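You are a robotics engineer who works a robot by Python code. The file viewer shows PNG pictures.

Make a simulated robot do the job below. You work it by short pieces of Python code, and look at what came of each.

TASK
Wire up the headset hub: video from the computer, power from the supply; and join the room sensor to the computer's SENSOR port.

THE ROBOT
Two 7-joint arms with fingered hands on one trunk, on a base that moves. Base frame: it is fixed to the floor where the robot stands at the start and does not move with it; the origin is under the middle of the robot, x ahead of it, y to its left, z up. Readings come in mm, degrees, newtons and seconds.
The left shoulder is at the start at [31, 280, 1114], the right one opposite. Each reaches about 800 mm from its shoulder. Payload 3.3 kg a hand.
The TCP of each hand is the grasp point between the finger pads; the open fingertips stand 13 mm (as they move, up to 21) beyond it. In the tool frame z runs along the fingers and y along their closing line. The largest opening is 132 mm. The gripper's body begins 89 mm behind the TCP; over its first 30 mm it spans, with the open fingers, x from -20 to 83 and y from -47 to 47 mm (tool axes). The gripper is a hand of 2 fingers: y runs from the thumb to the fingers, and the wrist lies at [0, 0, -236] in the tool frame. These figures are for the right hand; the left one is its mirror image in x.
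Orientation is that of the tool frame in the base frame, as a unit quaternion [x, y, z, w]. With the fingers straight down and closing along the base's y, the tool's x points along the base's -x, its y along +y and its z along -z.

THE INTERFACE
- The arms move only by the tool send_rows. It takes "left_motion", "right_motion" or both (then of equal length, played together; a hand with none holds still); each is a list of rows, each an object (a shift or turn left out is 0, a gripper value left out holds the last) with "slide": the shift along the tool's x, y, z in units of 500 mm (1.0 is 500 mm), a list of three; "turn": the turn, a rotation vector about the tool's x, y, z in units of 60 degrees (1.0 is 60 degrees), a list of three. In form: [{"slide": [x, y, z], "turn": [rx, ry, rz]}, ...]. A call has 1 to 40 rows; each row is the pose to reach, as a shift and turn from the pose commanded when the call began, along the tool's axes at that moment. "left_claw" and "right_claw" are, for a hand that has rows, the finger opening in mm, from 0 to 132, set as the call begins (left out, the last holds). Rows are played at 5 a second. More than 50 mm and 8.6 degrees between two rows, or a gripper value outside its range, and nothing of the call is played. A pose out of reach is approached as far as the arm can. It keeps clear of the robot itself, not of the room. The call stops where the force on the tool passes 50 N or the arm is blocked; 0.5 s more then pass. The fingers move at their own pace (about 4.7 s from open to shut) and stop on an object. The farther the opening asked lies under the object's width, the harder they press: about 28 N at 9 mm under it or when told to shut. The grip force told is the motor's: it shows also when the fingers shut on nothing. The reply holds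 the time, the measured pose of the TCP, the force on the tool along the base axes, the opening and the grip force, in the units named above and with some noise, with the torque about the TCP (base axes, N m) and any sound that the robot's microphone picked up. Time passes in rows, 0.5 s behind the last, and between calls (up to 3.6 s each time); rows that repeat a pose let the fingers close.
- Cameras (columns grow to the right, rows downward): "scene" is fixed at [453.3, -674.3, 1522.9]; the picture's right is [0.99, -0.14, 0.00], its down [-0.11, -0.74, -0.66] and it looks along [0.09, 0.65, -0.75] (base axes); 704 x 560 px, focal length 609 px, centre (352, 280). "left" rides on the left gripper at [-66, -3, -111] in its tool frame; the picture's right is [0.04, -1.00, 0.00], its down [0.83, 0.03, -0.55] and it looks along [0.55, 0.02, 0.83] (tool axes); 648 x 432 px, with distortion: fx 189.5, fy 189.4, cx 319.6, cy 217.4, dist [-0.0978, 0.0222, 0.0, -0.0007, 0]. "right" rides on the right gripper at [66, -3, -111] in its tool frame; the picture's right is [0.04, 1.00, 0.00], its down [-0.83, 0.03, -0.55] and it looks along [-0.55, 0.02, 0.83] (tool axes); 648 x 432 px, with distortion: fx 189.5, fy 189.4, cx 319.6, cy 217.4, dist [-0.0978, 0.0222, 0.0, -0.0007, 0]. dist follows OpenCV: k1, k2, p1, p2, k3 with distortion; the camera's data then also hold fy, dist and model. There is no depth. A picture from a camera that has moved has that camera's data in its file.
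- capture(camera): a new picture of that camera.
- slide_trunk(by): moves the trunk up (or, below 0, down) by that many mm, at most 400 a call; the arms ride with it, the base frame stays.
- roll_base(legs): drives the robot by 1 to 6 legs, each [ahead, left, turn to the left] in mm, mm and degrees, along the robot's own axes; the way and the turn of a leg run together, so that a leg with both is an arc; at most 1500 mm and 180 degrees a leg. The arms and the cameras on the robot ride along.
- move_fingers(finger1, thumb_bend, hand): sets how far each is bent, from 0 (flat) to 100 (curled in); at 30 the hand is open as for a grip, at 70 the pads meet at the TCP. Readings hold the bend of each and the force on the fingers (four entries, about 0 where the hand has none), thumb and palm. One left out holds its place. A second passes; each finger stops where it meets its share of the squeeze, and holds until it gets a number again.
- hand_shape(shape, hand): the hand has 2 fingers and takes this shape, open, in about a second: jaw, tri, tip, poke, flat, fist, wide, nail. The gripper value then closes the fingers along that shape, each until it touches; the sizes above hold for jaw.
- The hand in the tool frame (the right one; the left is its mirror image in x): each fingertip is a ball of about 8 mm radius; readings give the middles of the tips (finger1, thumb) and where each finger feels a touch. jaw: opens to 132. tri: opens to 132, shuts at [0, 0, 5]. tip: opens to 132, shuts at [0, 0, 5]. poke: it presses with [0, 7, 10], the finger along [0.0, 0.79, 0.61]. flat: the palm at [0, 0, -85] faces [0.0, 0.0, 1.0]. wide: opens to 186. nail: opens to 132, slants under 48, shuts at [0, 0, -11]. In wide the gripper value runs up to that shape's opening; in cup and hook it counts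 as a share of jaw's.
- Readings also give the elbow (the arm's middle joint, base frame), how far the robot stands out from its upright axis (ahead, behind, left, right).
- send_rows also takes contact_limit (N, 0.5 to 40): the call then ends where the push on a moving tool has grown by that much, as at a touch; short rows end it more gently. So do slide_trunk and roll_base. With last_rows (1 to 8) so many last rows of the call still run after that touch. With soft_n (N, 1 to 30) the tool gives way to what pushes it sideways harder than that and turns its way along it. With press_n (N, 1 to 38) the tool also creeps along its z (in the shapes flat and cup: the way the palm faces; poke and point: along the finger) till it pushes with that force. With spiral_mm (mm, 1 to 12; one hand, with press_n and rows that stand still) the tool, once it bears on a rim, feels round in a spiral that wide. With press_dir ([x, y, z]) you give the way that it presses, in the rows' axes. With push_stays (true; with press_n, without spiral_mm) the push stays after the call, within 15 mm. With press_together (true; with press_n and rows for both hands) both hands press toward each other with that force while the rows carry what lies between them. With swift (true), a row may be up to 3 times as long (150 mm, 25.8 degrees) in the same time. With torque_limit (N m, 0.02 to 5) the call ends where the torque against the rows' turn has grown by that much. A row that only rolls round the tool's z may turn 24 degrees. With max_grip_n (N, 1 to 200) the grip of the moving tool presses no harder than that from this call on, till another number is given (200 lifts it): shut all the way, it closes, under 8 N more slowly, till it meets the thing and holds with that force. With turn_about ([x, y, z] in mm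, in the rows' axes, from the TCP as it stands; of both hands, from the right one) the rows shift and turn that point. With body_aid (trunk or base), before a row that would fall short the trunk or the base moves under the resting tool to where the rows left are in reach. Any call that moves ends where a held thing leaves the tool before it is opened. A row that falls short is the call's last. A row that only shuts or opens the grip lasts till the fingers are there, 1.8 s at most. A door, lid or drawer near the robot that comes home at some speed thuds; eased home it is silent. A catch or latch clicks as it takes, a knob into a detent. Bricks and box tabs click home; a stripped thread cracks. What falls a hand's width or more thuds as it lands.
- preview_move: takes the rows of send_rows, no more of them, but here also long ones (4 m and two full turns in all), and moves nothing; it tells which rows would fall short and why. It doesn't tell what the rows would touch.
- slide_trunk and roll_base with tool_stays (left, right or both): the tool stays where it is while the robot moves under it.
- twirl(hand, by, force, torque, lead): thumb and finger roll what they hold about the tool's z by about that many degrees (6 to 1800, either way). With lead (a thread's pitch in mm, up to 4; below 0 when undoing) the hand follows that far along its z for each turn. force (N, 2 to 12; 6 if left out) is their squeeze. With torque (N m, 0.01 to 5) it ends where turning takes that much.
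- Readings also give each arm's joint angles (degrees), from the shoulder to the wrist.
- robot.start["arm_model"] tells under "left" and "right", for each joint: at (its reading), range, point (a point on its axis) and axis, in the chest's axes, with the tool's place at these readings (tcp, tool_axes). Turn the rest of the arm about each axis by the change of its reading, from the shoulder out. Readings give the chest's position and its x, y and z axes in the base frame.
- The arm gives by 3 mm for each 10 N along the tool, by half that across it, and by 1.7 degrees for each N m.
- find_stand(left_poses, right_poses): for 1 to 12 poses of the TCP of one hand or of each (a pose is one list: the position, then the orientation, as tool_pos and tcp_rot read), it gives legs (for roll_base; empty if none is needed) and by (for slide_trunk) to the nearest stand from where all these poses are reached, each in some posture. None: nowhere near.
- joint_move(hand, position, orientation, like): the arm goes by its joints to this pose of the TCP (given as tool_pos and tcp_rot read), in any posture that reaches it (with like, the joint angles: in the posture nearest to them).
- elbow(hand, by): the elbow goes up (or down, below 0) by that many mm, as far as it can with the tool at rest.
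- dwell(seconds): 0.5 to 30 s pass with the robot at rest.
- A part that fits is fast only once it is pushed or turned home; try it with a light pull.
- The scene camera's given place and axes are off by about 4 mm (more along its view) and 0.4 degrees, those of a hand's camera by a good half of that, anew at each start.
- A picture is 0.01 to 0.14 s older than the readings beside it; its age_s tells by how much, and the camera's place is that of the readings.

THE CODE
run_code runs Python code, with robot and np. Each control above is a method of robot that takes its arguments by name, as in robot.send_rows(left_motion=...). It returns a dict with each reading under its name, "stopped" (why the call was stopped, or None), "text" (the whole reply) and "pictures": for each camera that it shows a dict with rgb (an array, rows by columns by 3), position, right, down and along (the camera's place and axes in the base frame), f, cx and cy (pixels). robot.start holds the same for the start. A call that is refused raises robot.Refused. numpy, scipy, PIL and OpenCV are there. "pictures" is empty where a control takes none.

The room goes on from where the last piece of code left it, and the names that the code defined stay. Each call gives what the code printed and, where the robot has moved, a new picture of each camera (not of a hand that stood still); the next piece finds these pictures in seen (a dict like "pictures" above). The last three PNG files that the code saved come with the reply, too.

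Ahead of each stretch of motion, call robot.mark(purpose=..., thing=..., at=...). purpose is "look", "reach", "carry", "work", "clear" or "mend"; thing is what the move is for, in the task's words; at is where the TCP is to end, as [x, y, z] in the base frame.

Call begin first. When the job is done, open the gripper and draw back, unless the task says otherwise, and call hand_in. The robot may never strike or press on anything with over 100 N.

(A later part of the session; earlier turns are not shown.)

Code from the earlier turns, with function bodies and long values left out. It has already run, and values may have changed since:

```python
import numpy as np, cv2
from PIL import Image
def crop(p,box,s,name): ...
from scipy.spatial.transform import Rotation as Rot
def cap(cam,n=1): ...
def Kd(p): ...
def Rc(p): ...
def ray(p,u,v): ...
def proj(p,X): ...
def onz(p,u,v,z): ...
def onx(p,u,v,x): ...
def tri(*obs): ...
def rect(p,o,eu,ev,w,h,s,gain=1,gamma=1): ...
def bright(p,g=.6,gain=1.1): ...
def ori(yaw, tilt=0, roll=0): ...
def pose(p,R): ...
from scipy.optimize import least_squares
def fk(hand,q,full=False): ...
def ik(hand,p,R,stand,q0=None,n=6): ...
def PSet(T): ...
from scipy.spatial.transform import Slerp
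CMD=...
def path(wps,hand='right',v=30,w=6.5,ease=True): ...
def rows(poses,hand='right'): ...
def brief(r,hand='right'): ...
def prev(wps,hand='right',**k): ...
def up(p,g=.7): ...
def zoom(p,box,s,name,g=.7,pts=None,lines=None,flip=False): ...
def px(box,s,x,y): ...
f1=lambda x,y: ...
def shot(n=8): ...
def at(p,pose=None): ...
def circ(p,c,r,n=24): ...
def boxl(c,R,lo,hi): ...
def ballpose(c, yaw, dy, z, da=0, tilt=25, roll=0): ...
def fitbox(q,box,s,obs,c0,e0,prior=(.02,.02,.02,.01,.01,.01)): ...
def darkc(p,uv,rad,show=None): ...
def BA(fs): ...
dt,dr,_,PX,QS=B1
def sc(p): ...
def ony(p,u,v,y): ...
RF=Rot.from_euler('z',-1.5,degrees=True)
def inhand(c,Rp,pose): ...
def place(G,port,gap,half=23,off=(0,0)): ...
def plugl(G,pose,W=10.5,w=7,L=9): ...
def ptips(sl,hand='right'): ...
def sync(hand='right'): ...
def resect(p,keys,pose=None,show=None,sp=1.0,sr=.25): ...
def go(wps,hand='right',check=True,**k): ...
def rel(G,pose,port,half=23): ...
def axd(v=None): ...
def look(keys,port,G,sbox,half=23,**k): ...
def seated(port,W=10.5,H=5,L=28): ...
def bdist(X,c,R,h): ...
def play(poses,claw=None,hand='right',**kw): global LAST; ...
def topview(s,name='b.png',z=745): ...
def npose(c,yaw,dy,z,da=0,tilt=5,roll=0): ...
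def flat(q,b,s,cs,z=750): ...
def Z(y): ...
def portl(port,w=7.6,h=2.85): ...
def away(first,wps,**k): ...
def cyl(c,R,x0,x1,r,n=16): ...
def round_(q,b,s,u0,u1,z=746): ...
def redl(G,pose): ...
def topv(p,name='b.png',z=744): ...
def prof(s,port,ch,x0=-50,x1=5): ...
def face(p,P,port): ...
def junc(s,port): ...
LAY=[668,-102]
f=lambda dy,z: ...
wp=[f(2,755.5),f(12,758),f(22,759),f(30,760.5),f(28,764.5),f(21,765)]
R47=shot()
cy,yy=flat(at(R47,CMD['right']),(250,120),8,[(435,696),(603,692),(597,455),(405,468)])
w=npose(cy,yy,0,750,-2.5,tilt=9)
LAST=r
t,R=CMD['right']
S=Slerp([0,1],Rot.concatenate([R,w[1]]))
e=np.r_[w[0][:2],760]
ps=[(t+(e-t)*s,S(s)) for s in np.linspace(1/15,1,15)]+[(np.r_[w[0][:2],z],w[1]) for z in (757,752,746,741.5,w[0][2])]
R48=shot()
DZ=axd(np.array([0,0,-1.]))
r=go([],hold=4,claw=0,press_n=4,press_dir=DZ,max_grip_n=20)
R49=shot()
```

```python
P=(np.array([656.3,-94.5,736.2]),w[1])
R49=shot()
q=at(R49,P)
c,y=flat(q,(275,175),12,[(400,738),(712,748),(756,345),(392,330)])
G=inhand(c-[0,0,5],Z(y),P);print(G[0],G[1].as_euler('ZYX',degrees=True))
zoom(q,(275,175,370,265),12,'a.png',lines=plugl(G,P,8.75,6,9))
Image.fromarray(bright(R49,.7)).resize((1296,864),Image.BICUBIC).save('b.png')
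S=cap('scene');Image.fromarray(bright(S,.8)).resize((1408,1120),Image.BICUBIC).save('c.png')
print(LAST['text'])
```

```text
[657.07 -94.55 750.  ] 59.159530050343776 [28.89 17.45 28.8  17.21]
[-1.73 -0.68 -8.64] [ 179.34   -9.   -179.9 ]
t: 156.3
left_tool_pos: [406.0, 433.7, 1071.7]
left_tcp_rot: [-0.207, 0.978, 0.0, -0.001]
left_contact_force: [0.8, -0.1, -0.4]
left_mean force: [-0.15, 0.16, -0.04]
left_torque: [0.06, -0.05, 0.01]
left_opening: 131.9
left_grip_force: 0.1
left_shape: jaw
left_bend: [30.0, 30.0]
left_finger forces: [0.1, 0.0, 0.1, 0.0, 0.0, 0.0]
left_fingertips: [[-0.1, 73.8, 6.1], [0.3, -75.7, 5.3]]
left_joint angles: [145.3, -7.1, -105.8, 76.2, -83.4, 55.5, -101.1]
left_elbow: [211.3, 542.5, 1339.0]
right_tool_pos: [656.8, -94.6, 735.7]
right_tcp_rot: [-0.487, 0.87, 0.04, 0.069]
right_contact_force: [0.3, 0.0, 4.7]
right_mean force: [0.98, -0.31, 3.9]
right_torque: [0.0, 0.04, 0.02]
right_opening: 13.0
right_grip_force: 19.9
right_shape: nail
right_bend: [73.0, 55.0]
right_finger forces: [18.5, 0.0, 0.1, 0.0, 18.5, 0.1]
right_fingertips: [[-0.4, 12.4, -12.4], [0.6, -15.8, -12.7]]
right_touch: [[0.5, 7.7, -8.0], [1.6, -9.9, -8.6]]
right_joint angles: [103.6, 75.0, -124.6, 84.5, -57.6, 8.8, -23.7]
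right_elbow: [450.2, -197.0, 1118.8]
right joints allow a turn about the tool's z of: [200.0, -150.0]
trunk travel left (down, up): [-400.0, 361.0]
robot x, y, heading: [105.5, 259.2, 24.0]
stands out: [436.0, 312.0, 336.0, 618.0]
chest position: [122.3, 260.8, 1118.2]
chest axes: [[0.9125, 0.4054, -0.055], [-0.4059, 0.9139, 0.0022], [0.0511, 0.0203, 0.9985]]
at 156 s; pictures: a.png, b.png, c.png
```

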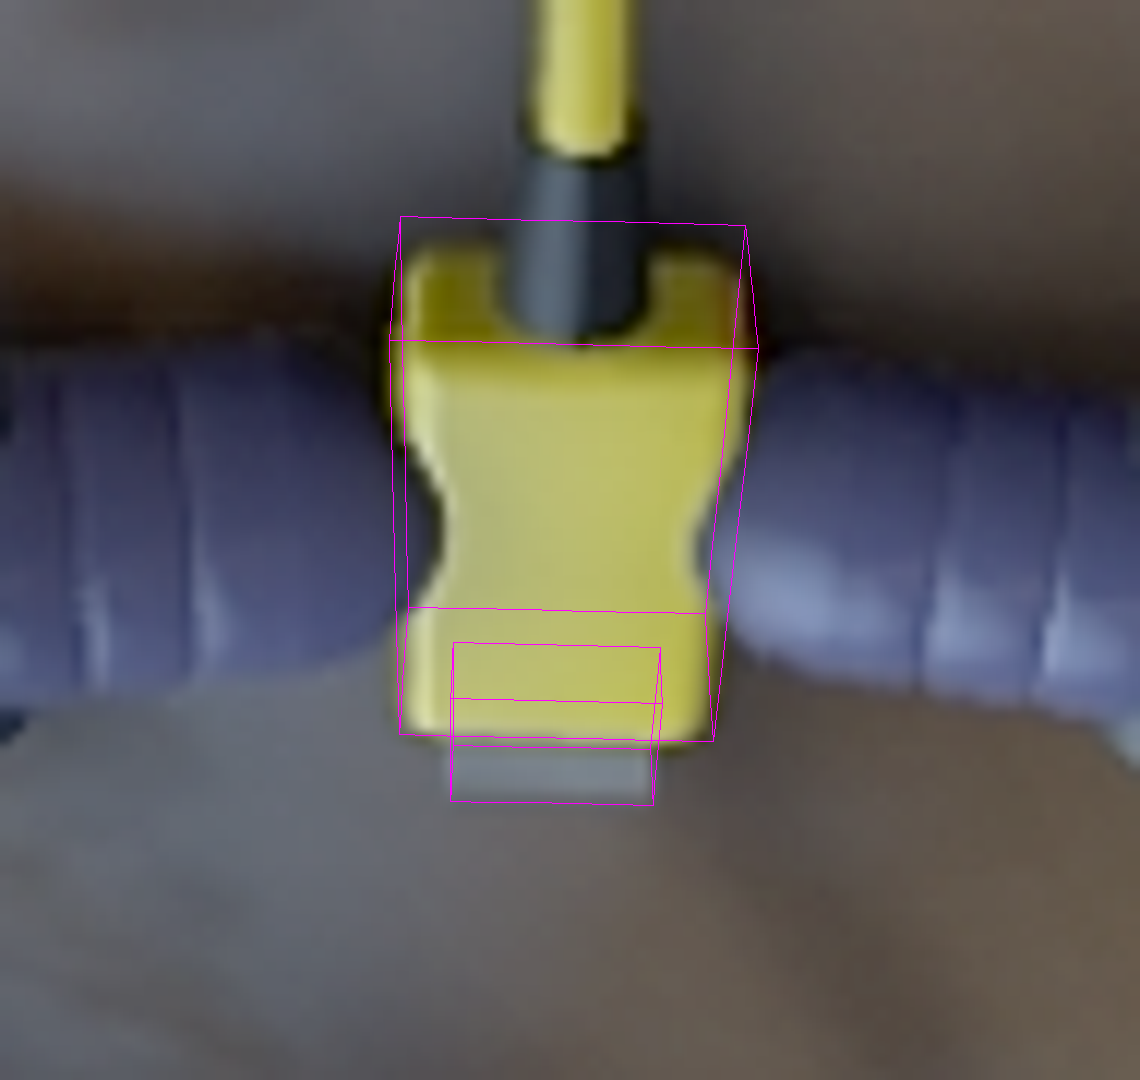

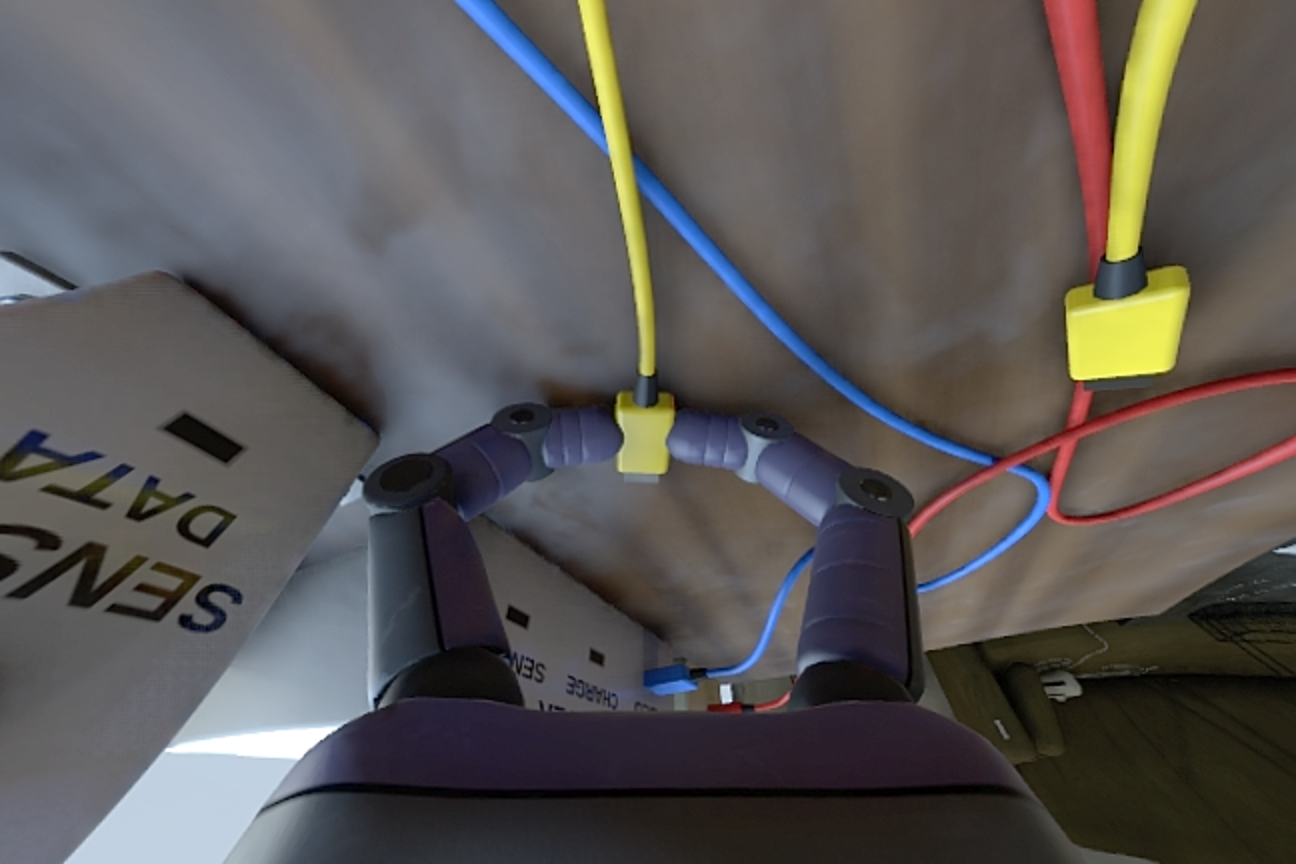

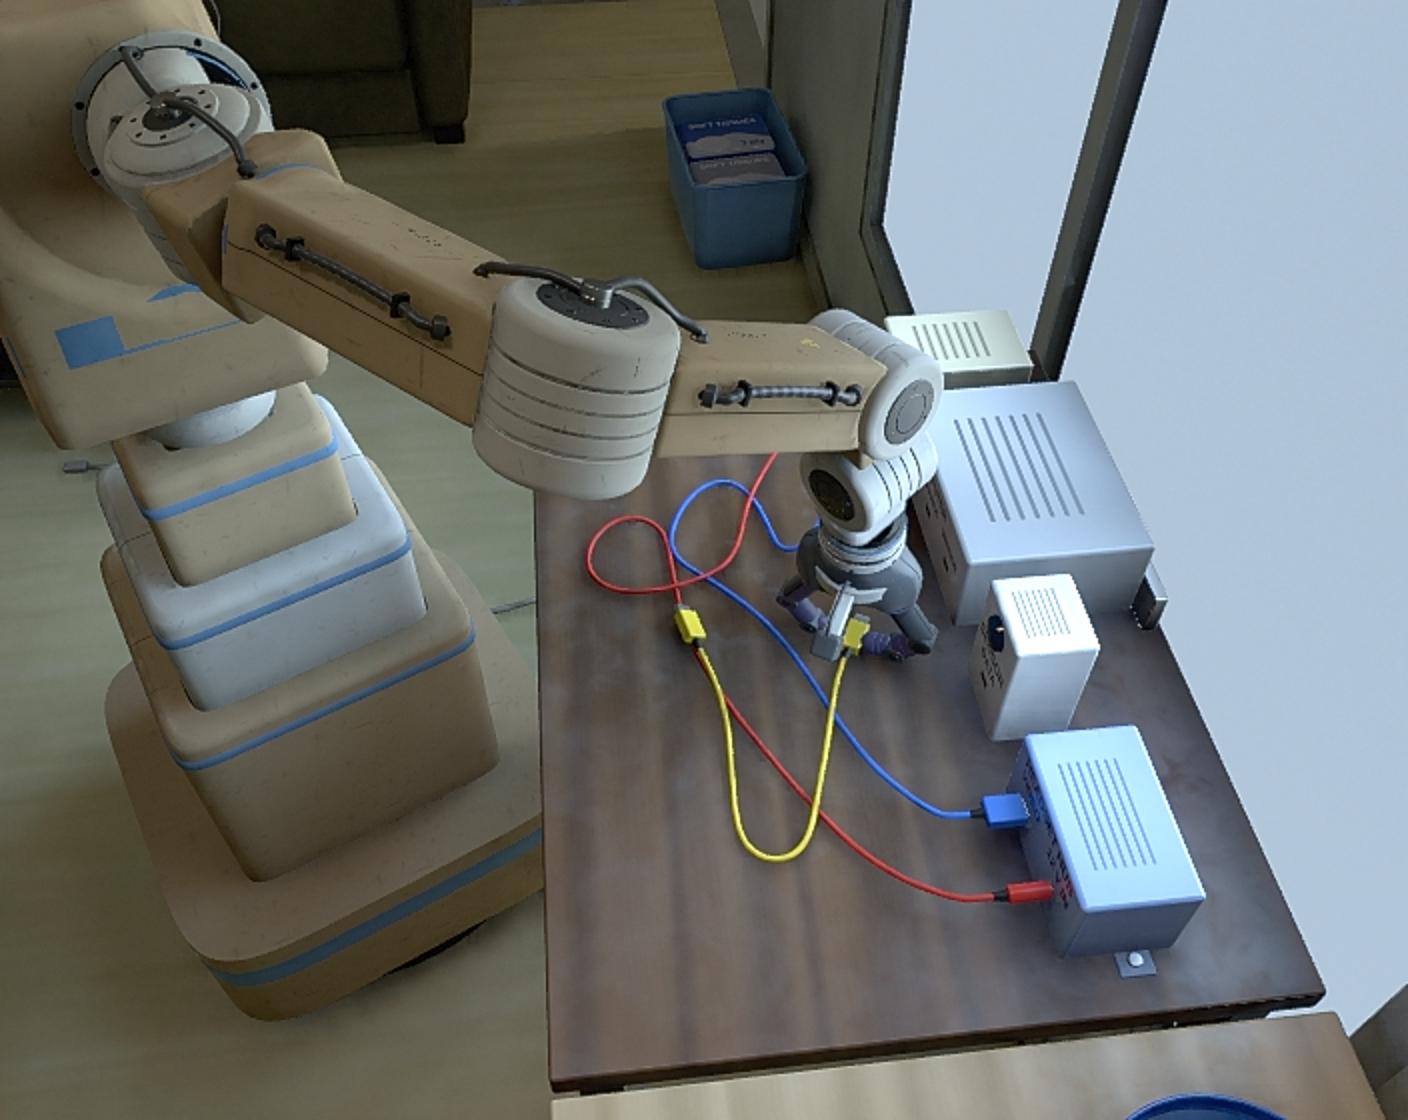

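```python
CMD['right']=(P[0]-[0,0,1],w[1])
T=place(G,'sens',10);print(T[0],T[1].as_quat())
robot.mark(purpose='carry',thing='sensor cable plug',at=[float(x) for x in T[0]])
wps=[(P[0]+[0,0,12],w[1]),(np.array([660,-125,T[0][2]]),ori(35,9)),(np.array([680,-163,T[0][2]]),ori(4,9)),T]
r=go(wps,hold=2)
R50=shot()
q=at(R50,R50['cmd'])
zoom(q,(275,175,370,285),10,'a.png',lines=plugl(G,R50['cmd'],8.75,6,9)+portl('sens',6.6,2.85))
```

```text
[ 705.87 -167.52  765.57] [ 0.02  1.   -0.    0.08]
t 159.1 stopped None
{'tool_pos': [705.8, -167.2, 765.2], 'tcp_rot': [0.02, 0.997, 0.0, 0.078], 'contact_force': [-0.8, 0.0, -0.9], 'mean force': [-0.04, 0.05, -0.26], 'torque': [-0.01, 0.02, 0.01], 'opening': 12.4, 'grip_force': 9.1, 'shape': 'nail', 'bend': [72.0, 55.0], 'finger forces': [7.5, 0.0, 0.0, 0.1, 7.4, 0.0], 'fingertips': [[0.5, 12.9, -10.6], [0.5, -15.9, -11.5]], 'touch': [[0.1, 6.8, -11.4], [0.1, -9.8, -12.1]], 'joint angles': [101.2, 73.0, -116.3, 68.3, -65.0, 5.5, 23.3]}
>> right joints allow a turn about the tool's z of: [150.0, -200.0]
err [-0.1  0.3 -0.4] [ 0.18  0.05 -0.13]
at 159 s; pictures: scene, right, a.png
```

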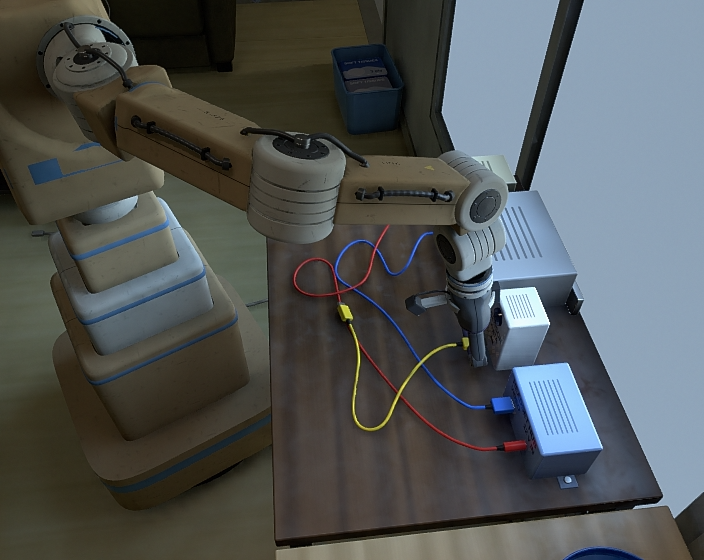

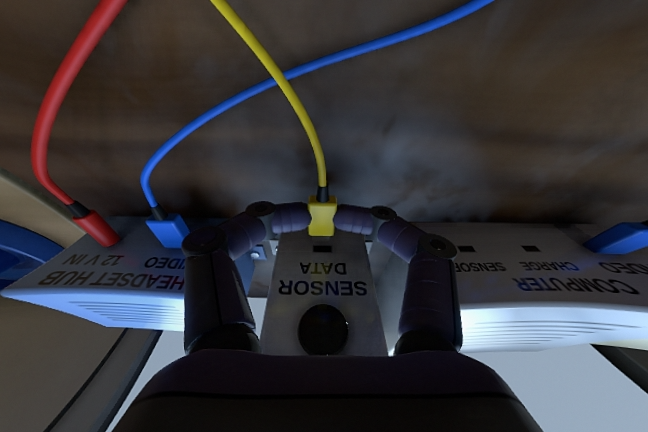

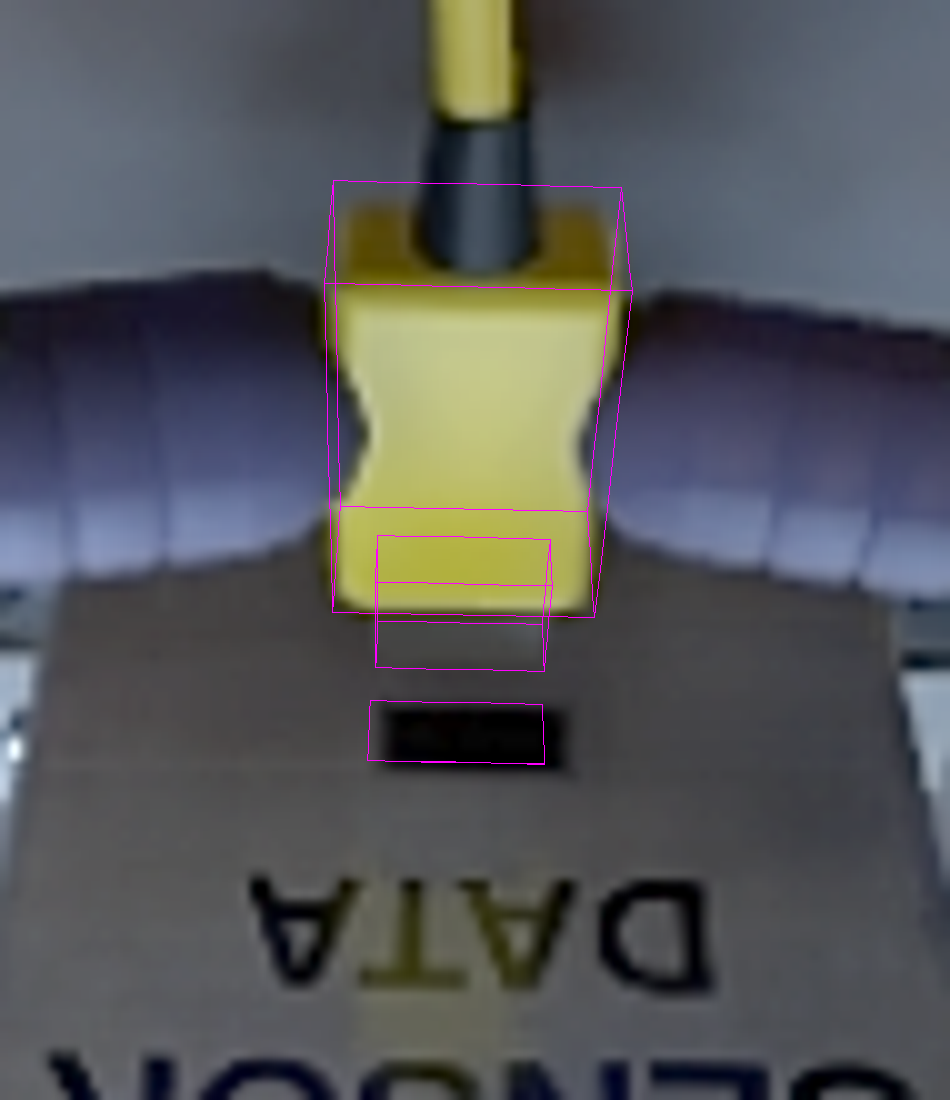

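```python
p=R50
P=resect(p,['sens'],pose=((p['tcp'][0]+p['cmd'][0])/2,p['cmd'][1]),sr=.1)
rel(G,P,'sens')
a=zoom(at(R49,P),(297,180,349,258),14,None,lines=plugl(G,P,8.75,6,9))
b=zoom(at(R50,P),(297,180,349,258),14,None,g=.55,lines=plugl(G,P,8.75,6,9)+portl('sens',6.6,2.85))
im=Image.new('RGB',(a.width*2,a.height));im.paste(a,(0,0));im.paste(b,(a.width,0));im.save('a.png')
def ymask(p):
    x=p['rgb'].astype(float);return (x[...,0]+x[...,1])/2-x[...,2]
for pp in (R49,R50):
    m=pp['rgb'].astype(float).mean(2)
    print(np.round(m[206:212,303:341].mean(0)).astype(int));print(np.round(m[229:234,303:341].mean(0)).astype(int));print(np.round(m[190:246,313:316].mean(1)).astype(int));print()
```

```text
sens px off [2.25 0.38]
resect [-0.15 -1.62 -0.22  0.    0.   -0.01] cost 1.4
tip rel port [-10.15  -1.46  -0.4 ]
[ 15  14  11   6  16  66 130 145 125 113 114 114 114 114 113 113 113 113 113 113 113 112 113 111 110 110 109 108 106 106 105 101  88  72  24  21  24
  24]
[ 65  64  65  63  61  80 122 150 122 121 121 120 121 121 120 120 120 120 119 119 119 118 117 116 115 114 113 113 109  98  76  36  27  32  35  40  40
  44]
[ 31  29  27  23  20  25  36  42  42  43  42  43  40  52  67  84 100 114 119 118 118 117 116 116 115 115 116 116 116 117 116 116 115 115 115 116 117
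 117 118 119 120 121 121 123 126 128  91  79  84  81  76  64  60  62  62  62]

[ 13  13  12   8  16  44  82 118 127 125 126 127 129 130 130 131 133 133 133 132 133 133 133 132 131 131 130 129 127 126 124 116  94  60   8   9  12
  13]
[ 32  32  30  25  23  53 104 108 106 103 102 102 101 100 100  99  99 100 100 100 100 100 100 101 101 102 102 104 103  98  75  28  21  24  28  29  31
  32]
[ 43  44  45  46  44  38  32  31  31  30  30  28  35  54  72  94 119 131 129 128 128 127 125 124 123 122 121 120 119 118 117 116 115 114 113 112 109
 108 106 104 103 101 100 101 103  95  23  33  35  34  33  31  31  32  30  19]
at 159 s; pictures: a.png
```

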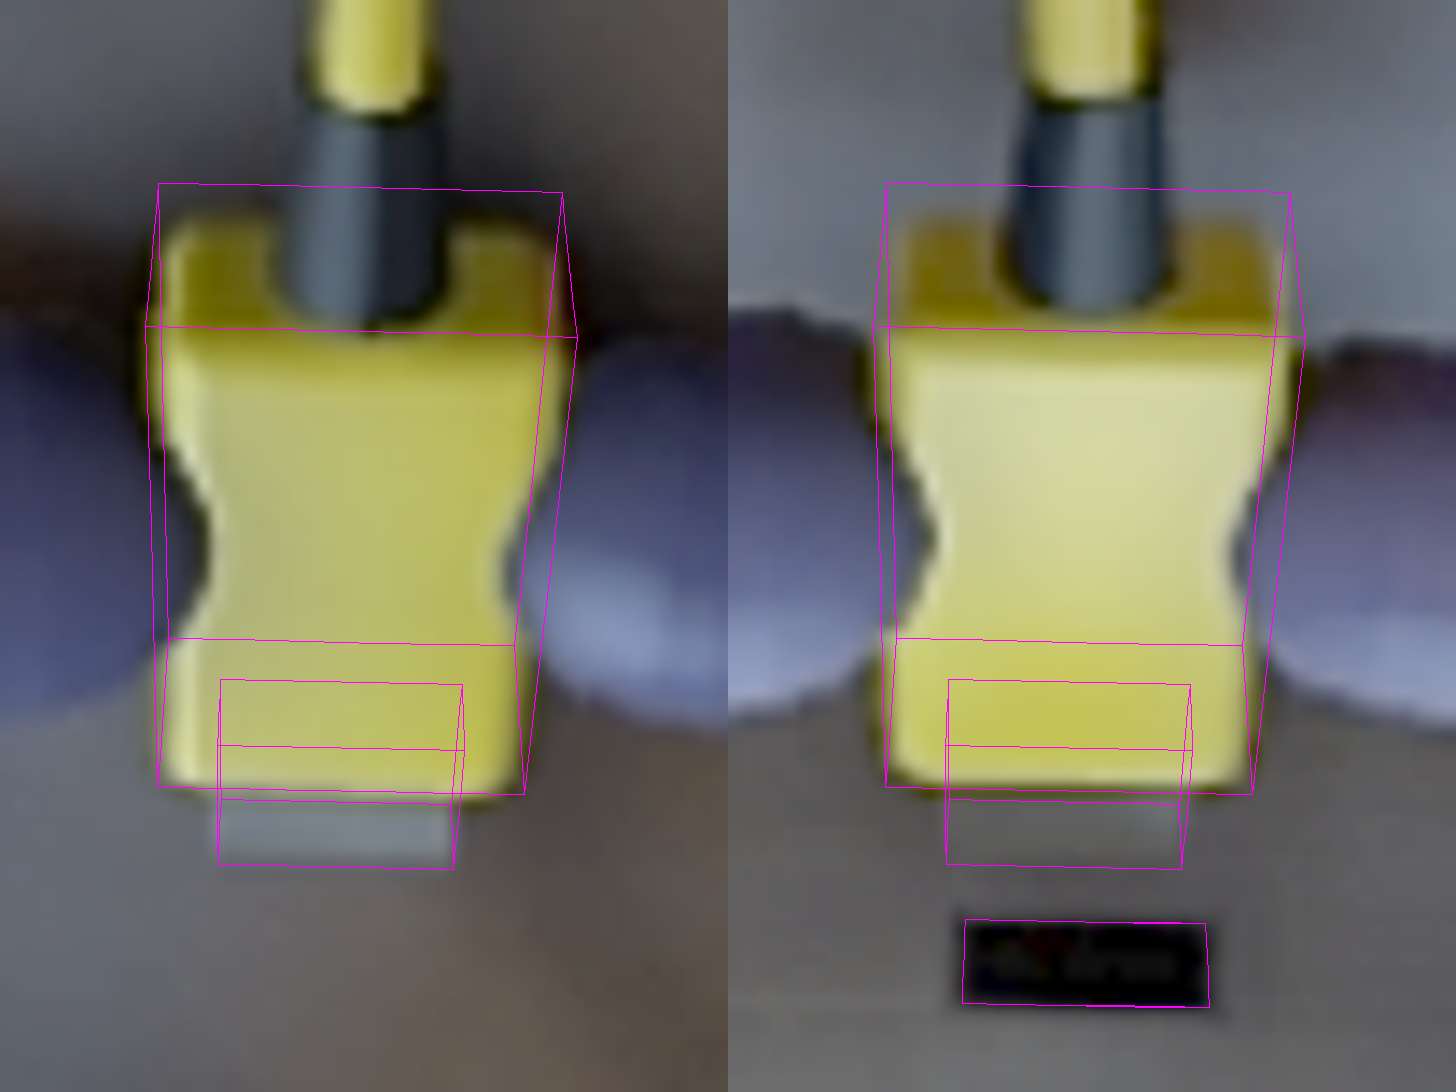

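```python
q=at(R50,P)
L=portl('sens',6.6,2.85)+portl('c1',6.6,2.85)+portl('c2',6.6,2.85)+seated('hubV')+seated('c3')
L+=[(PX['sens']+RF.apply([0,-40,-34.5]),PX['sens']+RF.apply([0,40,-34.5]))]
for s in(-1,1):L+=[(PX['sens']+RF.apply([0,s*32,-34.5]),PX['sens']+RF.apply([0,s*32,75]))]
for h in(9,15,19,26):L+=[(PX['sens']+RF.apply([0,-32,h]),PX['sens']+RF.apply([0,32,h]))]
zoom(q,(130,190,400,370),5.5,'a.png',g=.55,lines=L)
zoom(q,(400,190,648,320),6,'b.png',g=.55,lines=L)
P49=(np.array([656.3,-94.5,736.2]),w[1])
zoom(at(R49,P49),(0,120,350,370),4,'c.png',g=.55,lines=L)
```

```text
at 159 s; pictures: a.png, b.png, c.png
```

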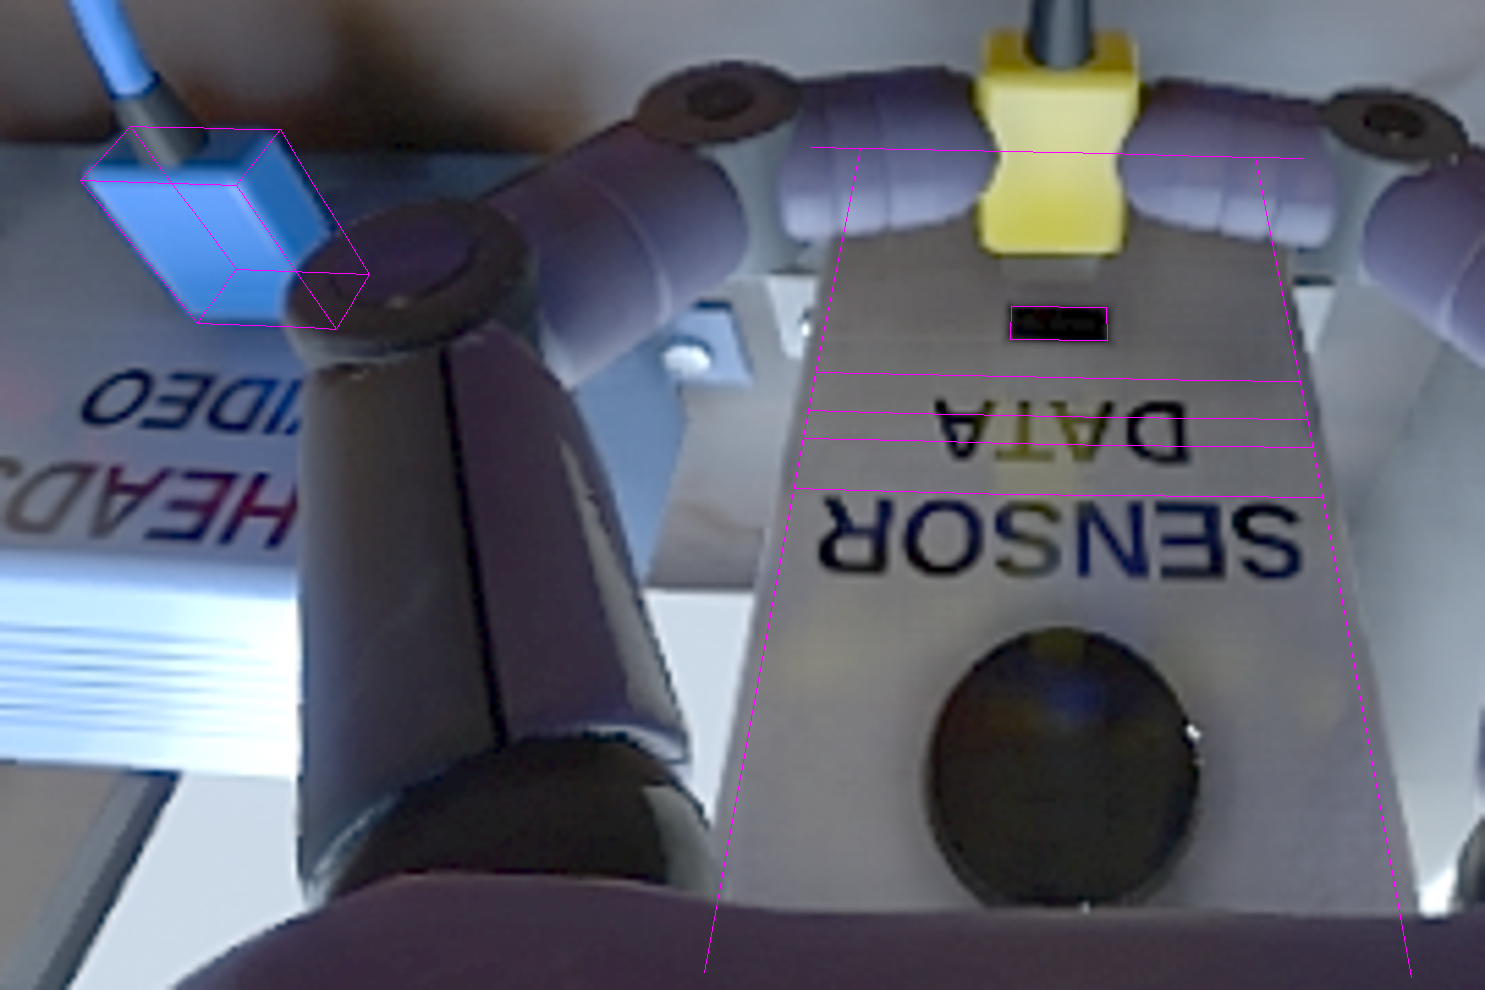

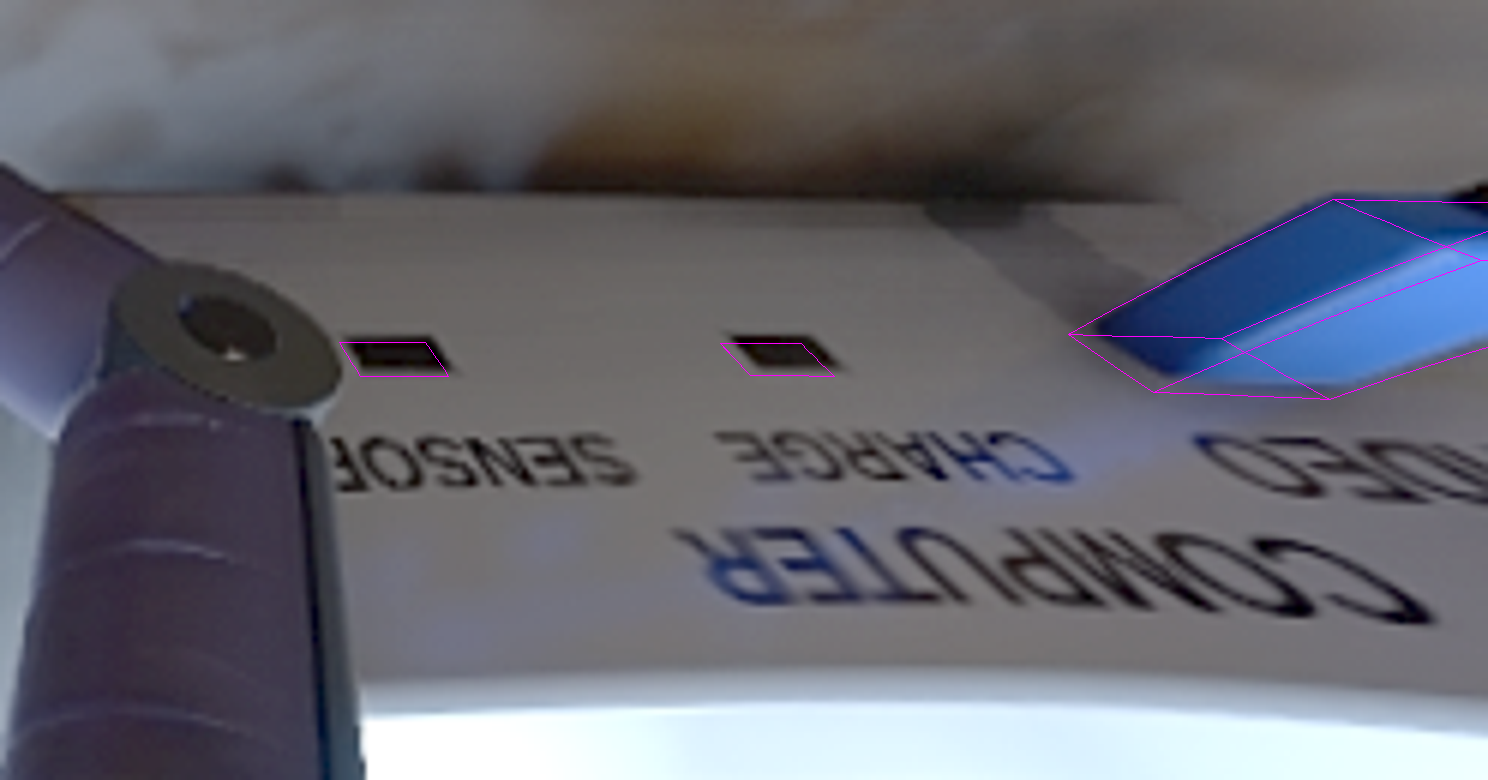

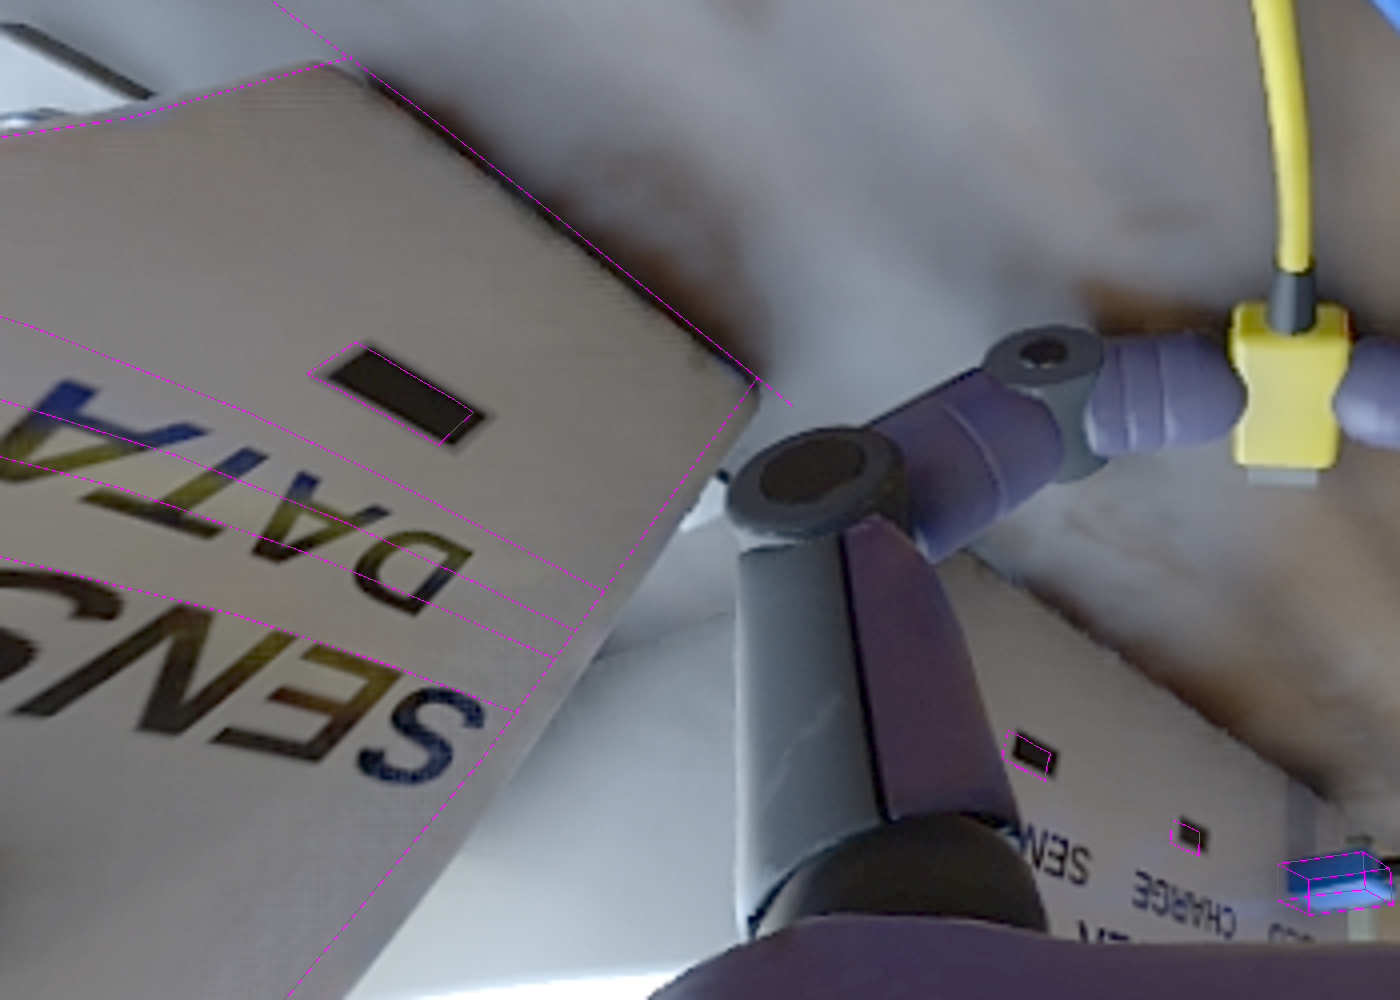

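```python
G=(G[0],G[1]*Z(0.6))
CMD['right']=(P[0],CMD['right'][1])
robot.mark(purpose='work',thing='sensor cable plug into the room sensor',at=[float(x) for x in place(G,'sens',-9)[0]])
r=play([place(G,'sens',g) for g in (7,4.5,2.5,1,0,-1,-2,-3,-4,-5)],claw=0,contact_limit=4.5,max_grip_n=28)
R51=shot();OFF=P[0]-(R50['tcp'][0]+R50['cmd'][0])/2
Pm=(R51['tcp'][0]+OFF,R51['tcp'][1]);rel(G,Pm,'sens')
zoom(at(R51,Pm),(275,175,370,285),10,'a.png',g=.55,lines=plugl(G,Pm,8.75,6,9)+portl('sens',6.6,2.85))
```

```text
t 161.3 stopped stopped in row 9 (right hand): the force on the tool changed by as much as was asked; the commanded pose now lies on the row's line, as far along as the tool got
{'tool_pos': [717.2, -165.8, 764.4], 'tcp_rot': [0.024, 0.997, -0.001, 0.079], 'contact_force': [-1.7, 0.5, 0.0], 'torque': [0.02, -0.02, -0.01], 'opening': 10.9, 'grip_force': 26.5, 'shape': 'nail', 'bend': [72.0, 56.0], 'finger forces': [22.7, 0.0, 0.0, 0.1, 22.9, 0.0], 'fingertips': [[0.5, 12.9, -10.6], [-0.1, -14.7, -12.1]], 'touch': [[0.2, 7.3, -7.1], [0.1, -8.9, -8.1]], 'joint angles': [103.0, 70.0, -120.9, 64.7, -63.1, 8.6, 23.9]}
>> right joints allow a turn about the tool's z of: [160.0, -200.0]
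>> stopped in row 9 (right hand): the force on the tool changed by as much as was asked; the commanded pose now lies on the row's line, as far along as the tool got
err [-3.7  2.1 -1.2] [ 0.1  -0.06  0.  ]
tip rel port [ 1.16  0.38 -1.36]
at 161 s; pictures: scene, right, a.png
```

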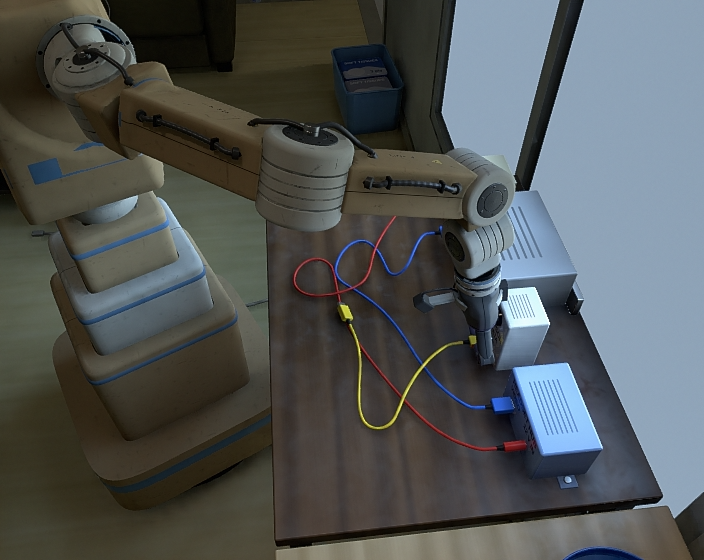

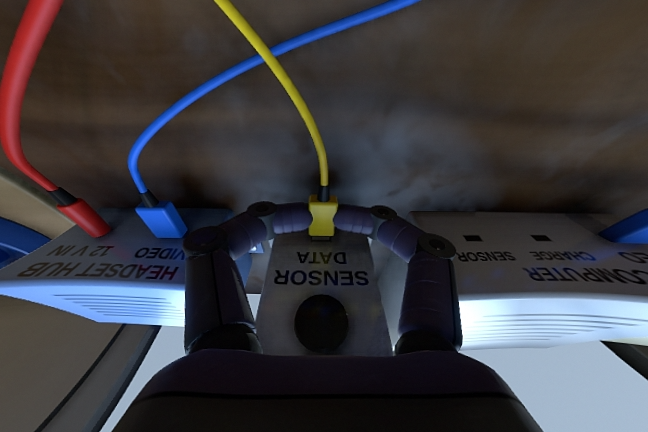

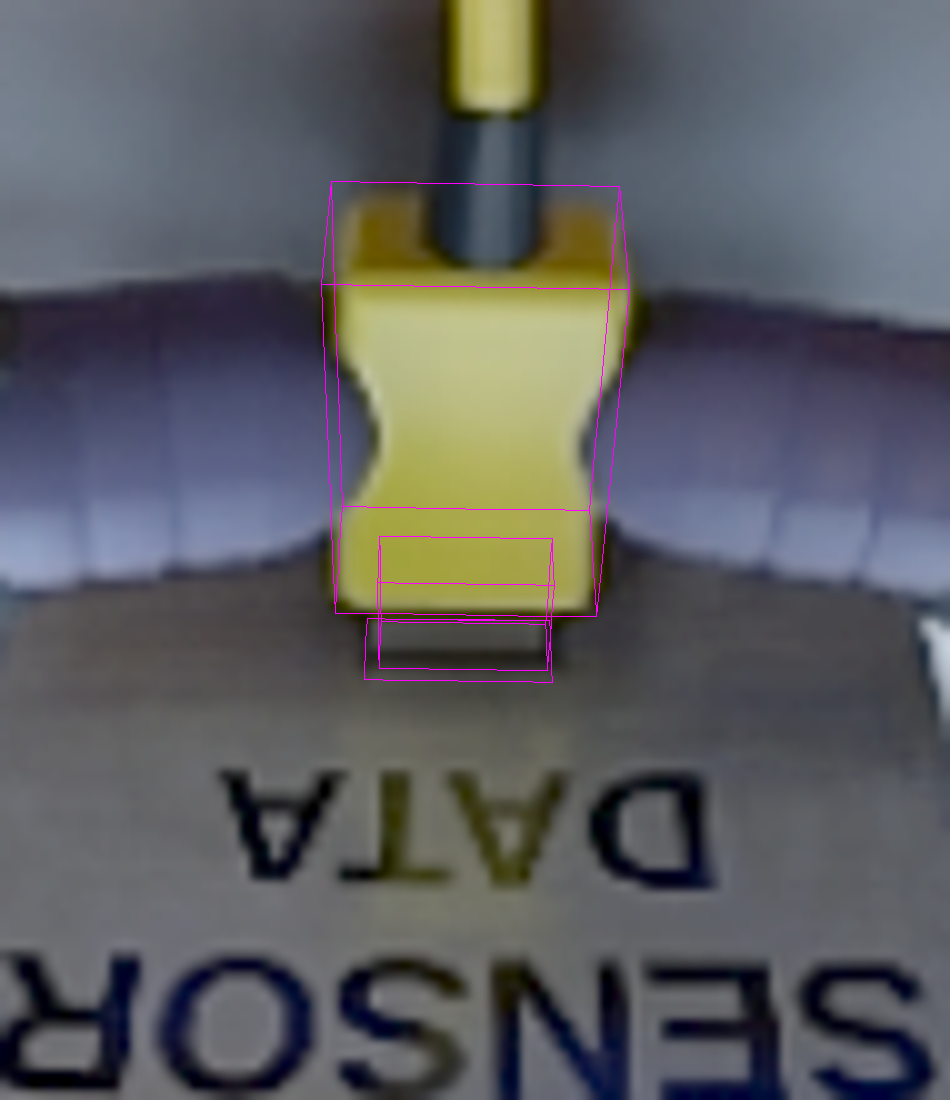

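```python
import cv2
from scipy.ndimage import map_coordinates, gaussian_filter
def reg(pa,Pa,pb,Pb,port,ys=(-30,30),zs=(10,42)):
    Y,Zz=np.meshgrid(np.arange(*ys,.4),np.arange(*zs,.4));X=PX[port]+RF.apply(np.c_[0*Y.ravel(),Y.ravel(),Zz.ravel()])
    def samp(p,Pp):
        uv=proj(at(p,Pp),X);g=gaussian_filter(p['rgb'].astype(float).mean(2),.6);v=map_coordinates(g,[uv[:,1],uv[:,0]],order=1).reshape(Y.shape);v=v/gaussian_filter(v,10)-1;return v.ravel()/v.std()
    A=samp(pa,Pa)
    o=least_squares(lambda x:samp(pb,(Pb[0]+x-10,Pb[1]))-A,np.full(3,10.),diff_step=.005)
    print('reg',o.x-10,np.std(o.fun).round(2));return (Pb[0]+o.x-10,Pb[1])
P50=P
P51=reg(R50,P50,R51,(Pm[0],place(G,'sens',0)[1]),'sens');rel(G,P51,'sens')
a=zoom(at(R51,P51),(297,180,349,258),14,None,g=.5)
b=zoom(at(R51,P51),(297,180,349,258),14,None,g=.5,lines=plugl(G,P51,8.75,6,9)+portl('sens',6.6,2.85))
im=Image.new('RGB',(a.width*2,a.height));im.paste(a,(0,0));im.paste(b,(a.width,0));im.save('a.png')
s=sync();print(s[0]+OFF-P51[0])
```

```text
reg [-0.24 -0.34  1.98] 0.23
tip rel port [0.94 0.05 0.6 ]
sync 15 res 0.68 vs measured [-0.46 -0.27  0.98] [-0.34  0.01  0.07]
[-0.22  0.07 -1.01]
at 161 s; pictures: scene, a.png
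```

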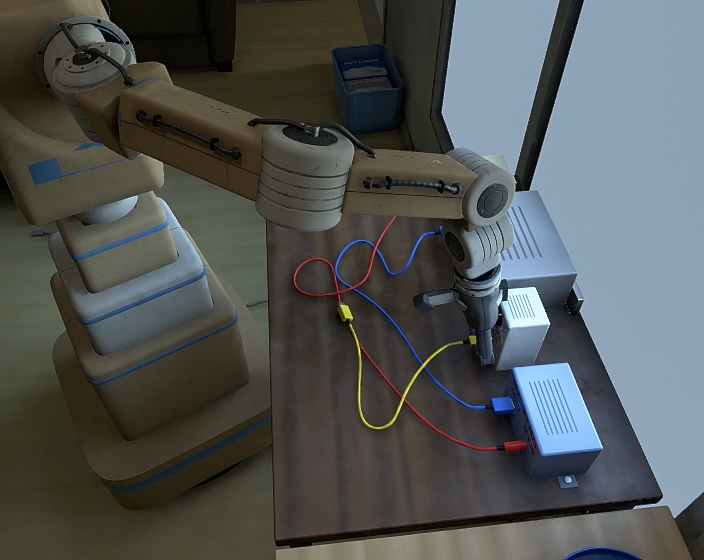

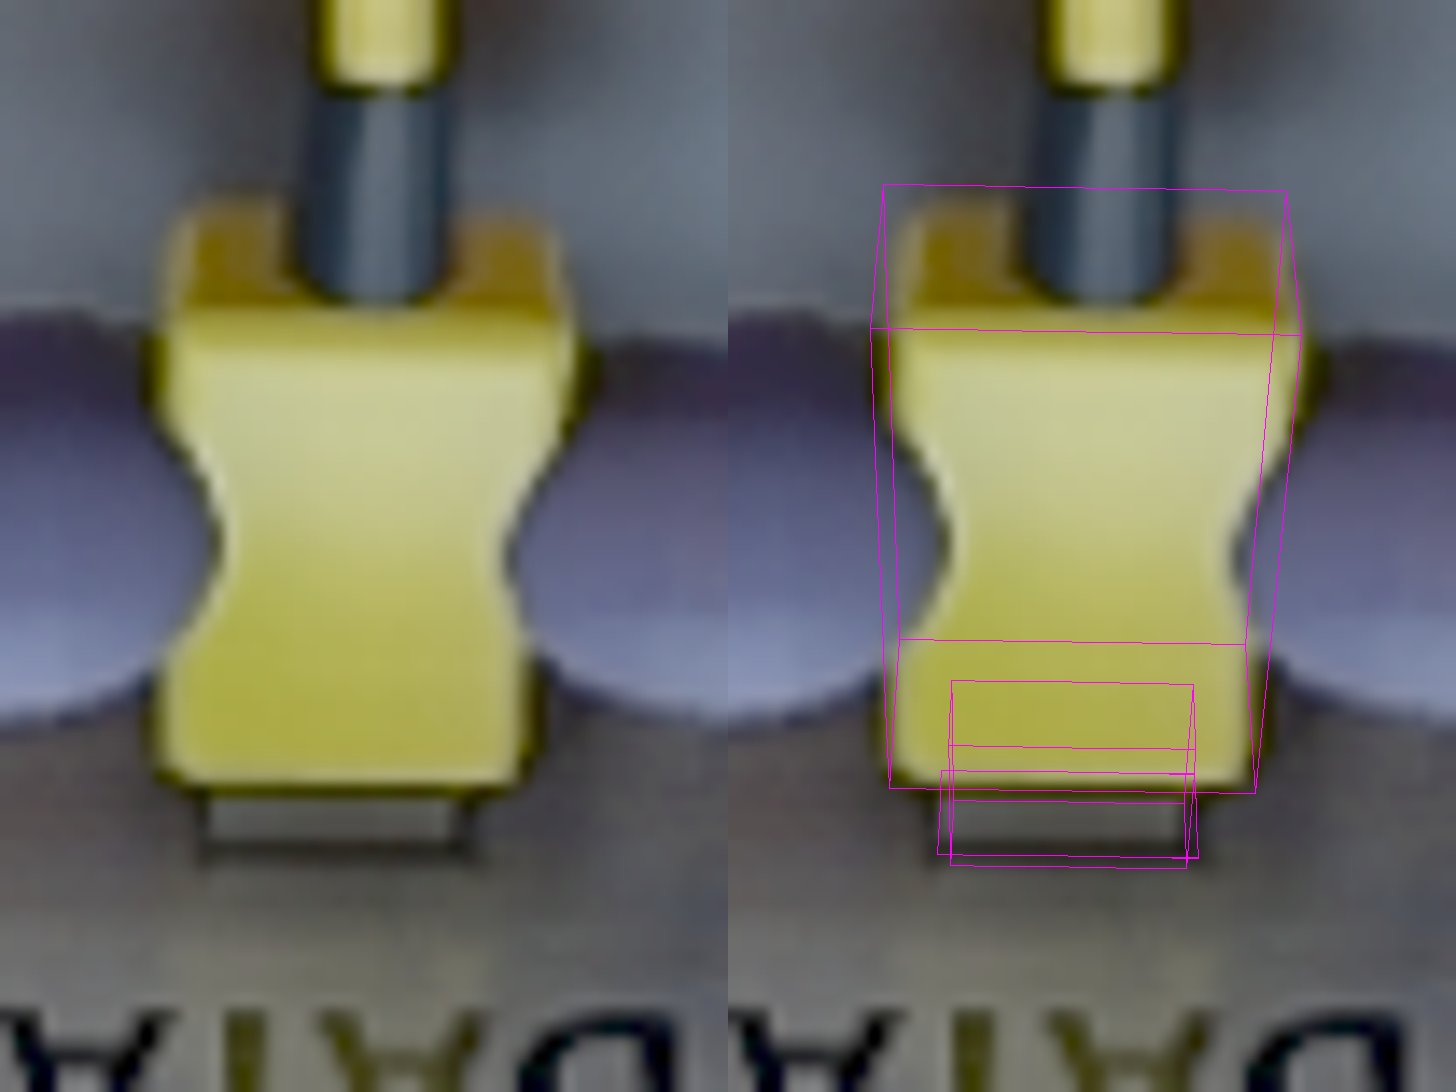

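```python
r=go([],hold=9,press_n=18,press_dir=axd())
R52=shot()
Pm=(R52['tcp'][0]+OFF,R52['tcp'][1]);rel(G,Pm,'sens')
P52=reg(R50,P50,R52,Pm,'sens');rel(G,P52,'sens')
zoom(at(R52,P52),(275,175,370,285),10,'a.png',g=.55,lines=seated('sens',8.75))
```

```text
t 163.3 stopped None
{'tool_pos': [724.1, -167.4, 764.5], 'tcp_rot': [0.023, 0.997, -0.001, 0.075], 'contact_force': [-19.3, 1.6, 3.4], 'mean force': [-12.57, 2.13, 1.92], 'torque': [0.03, -0.17, 0.07], 'opening': 11.0, 'grip_force': 27.8, 'shape': 'nail', 'bend': [72.0, 56.0], 'finger forces': [26.7, 0.1, 0.1, 0.0, 25.6, 0.1], 'fingertips': [[0.5, 12.9, -10.6], [-0.1, -14.7, -12.1]], 'touch': [[-1.8, 8.3, -6.8], [1.3, -9.5, -8.5]], 'joint angles': [101.3, 66.7, -121.4, 58.9, -62.6, 11.7, 22.3]}
>> right joints allow a turn about the tool's z of: [160.0, -200.0]
>> heard: snap
err [ 6.9 -1.6  0.1] [0.   0.46 0.11]
tip rel port [ 8.17 -0.99 -1.45]
reg [0.12 0.71 1.44] 0.27
tip rel port [ 8.27 -0.28 -0.  ]
at 163 s; pictures: scene, right, a.png
```

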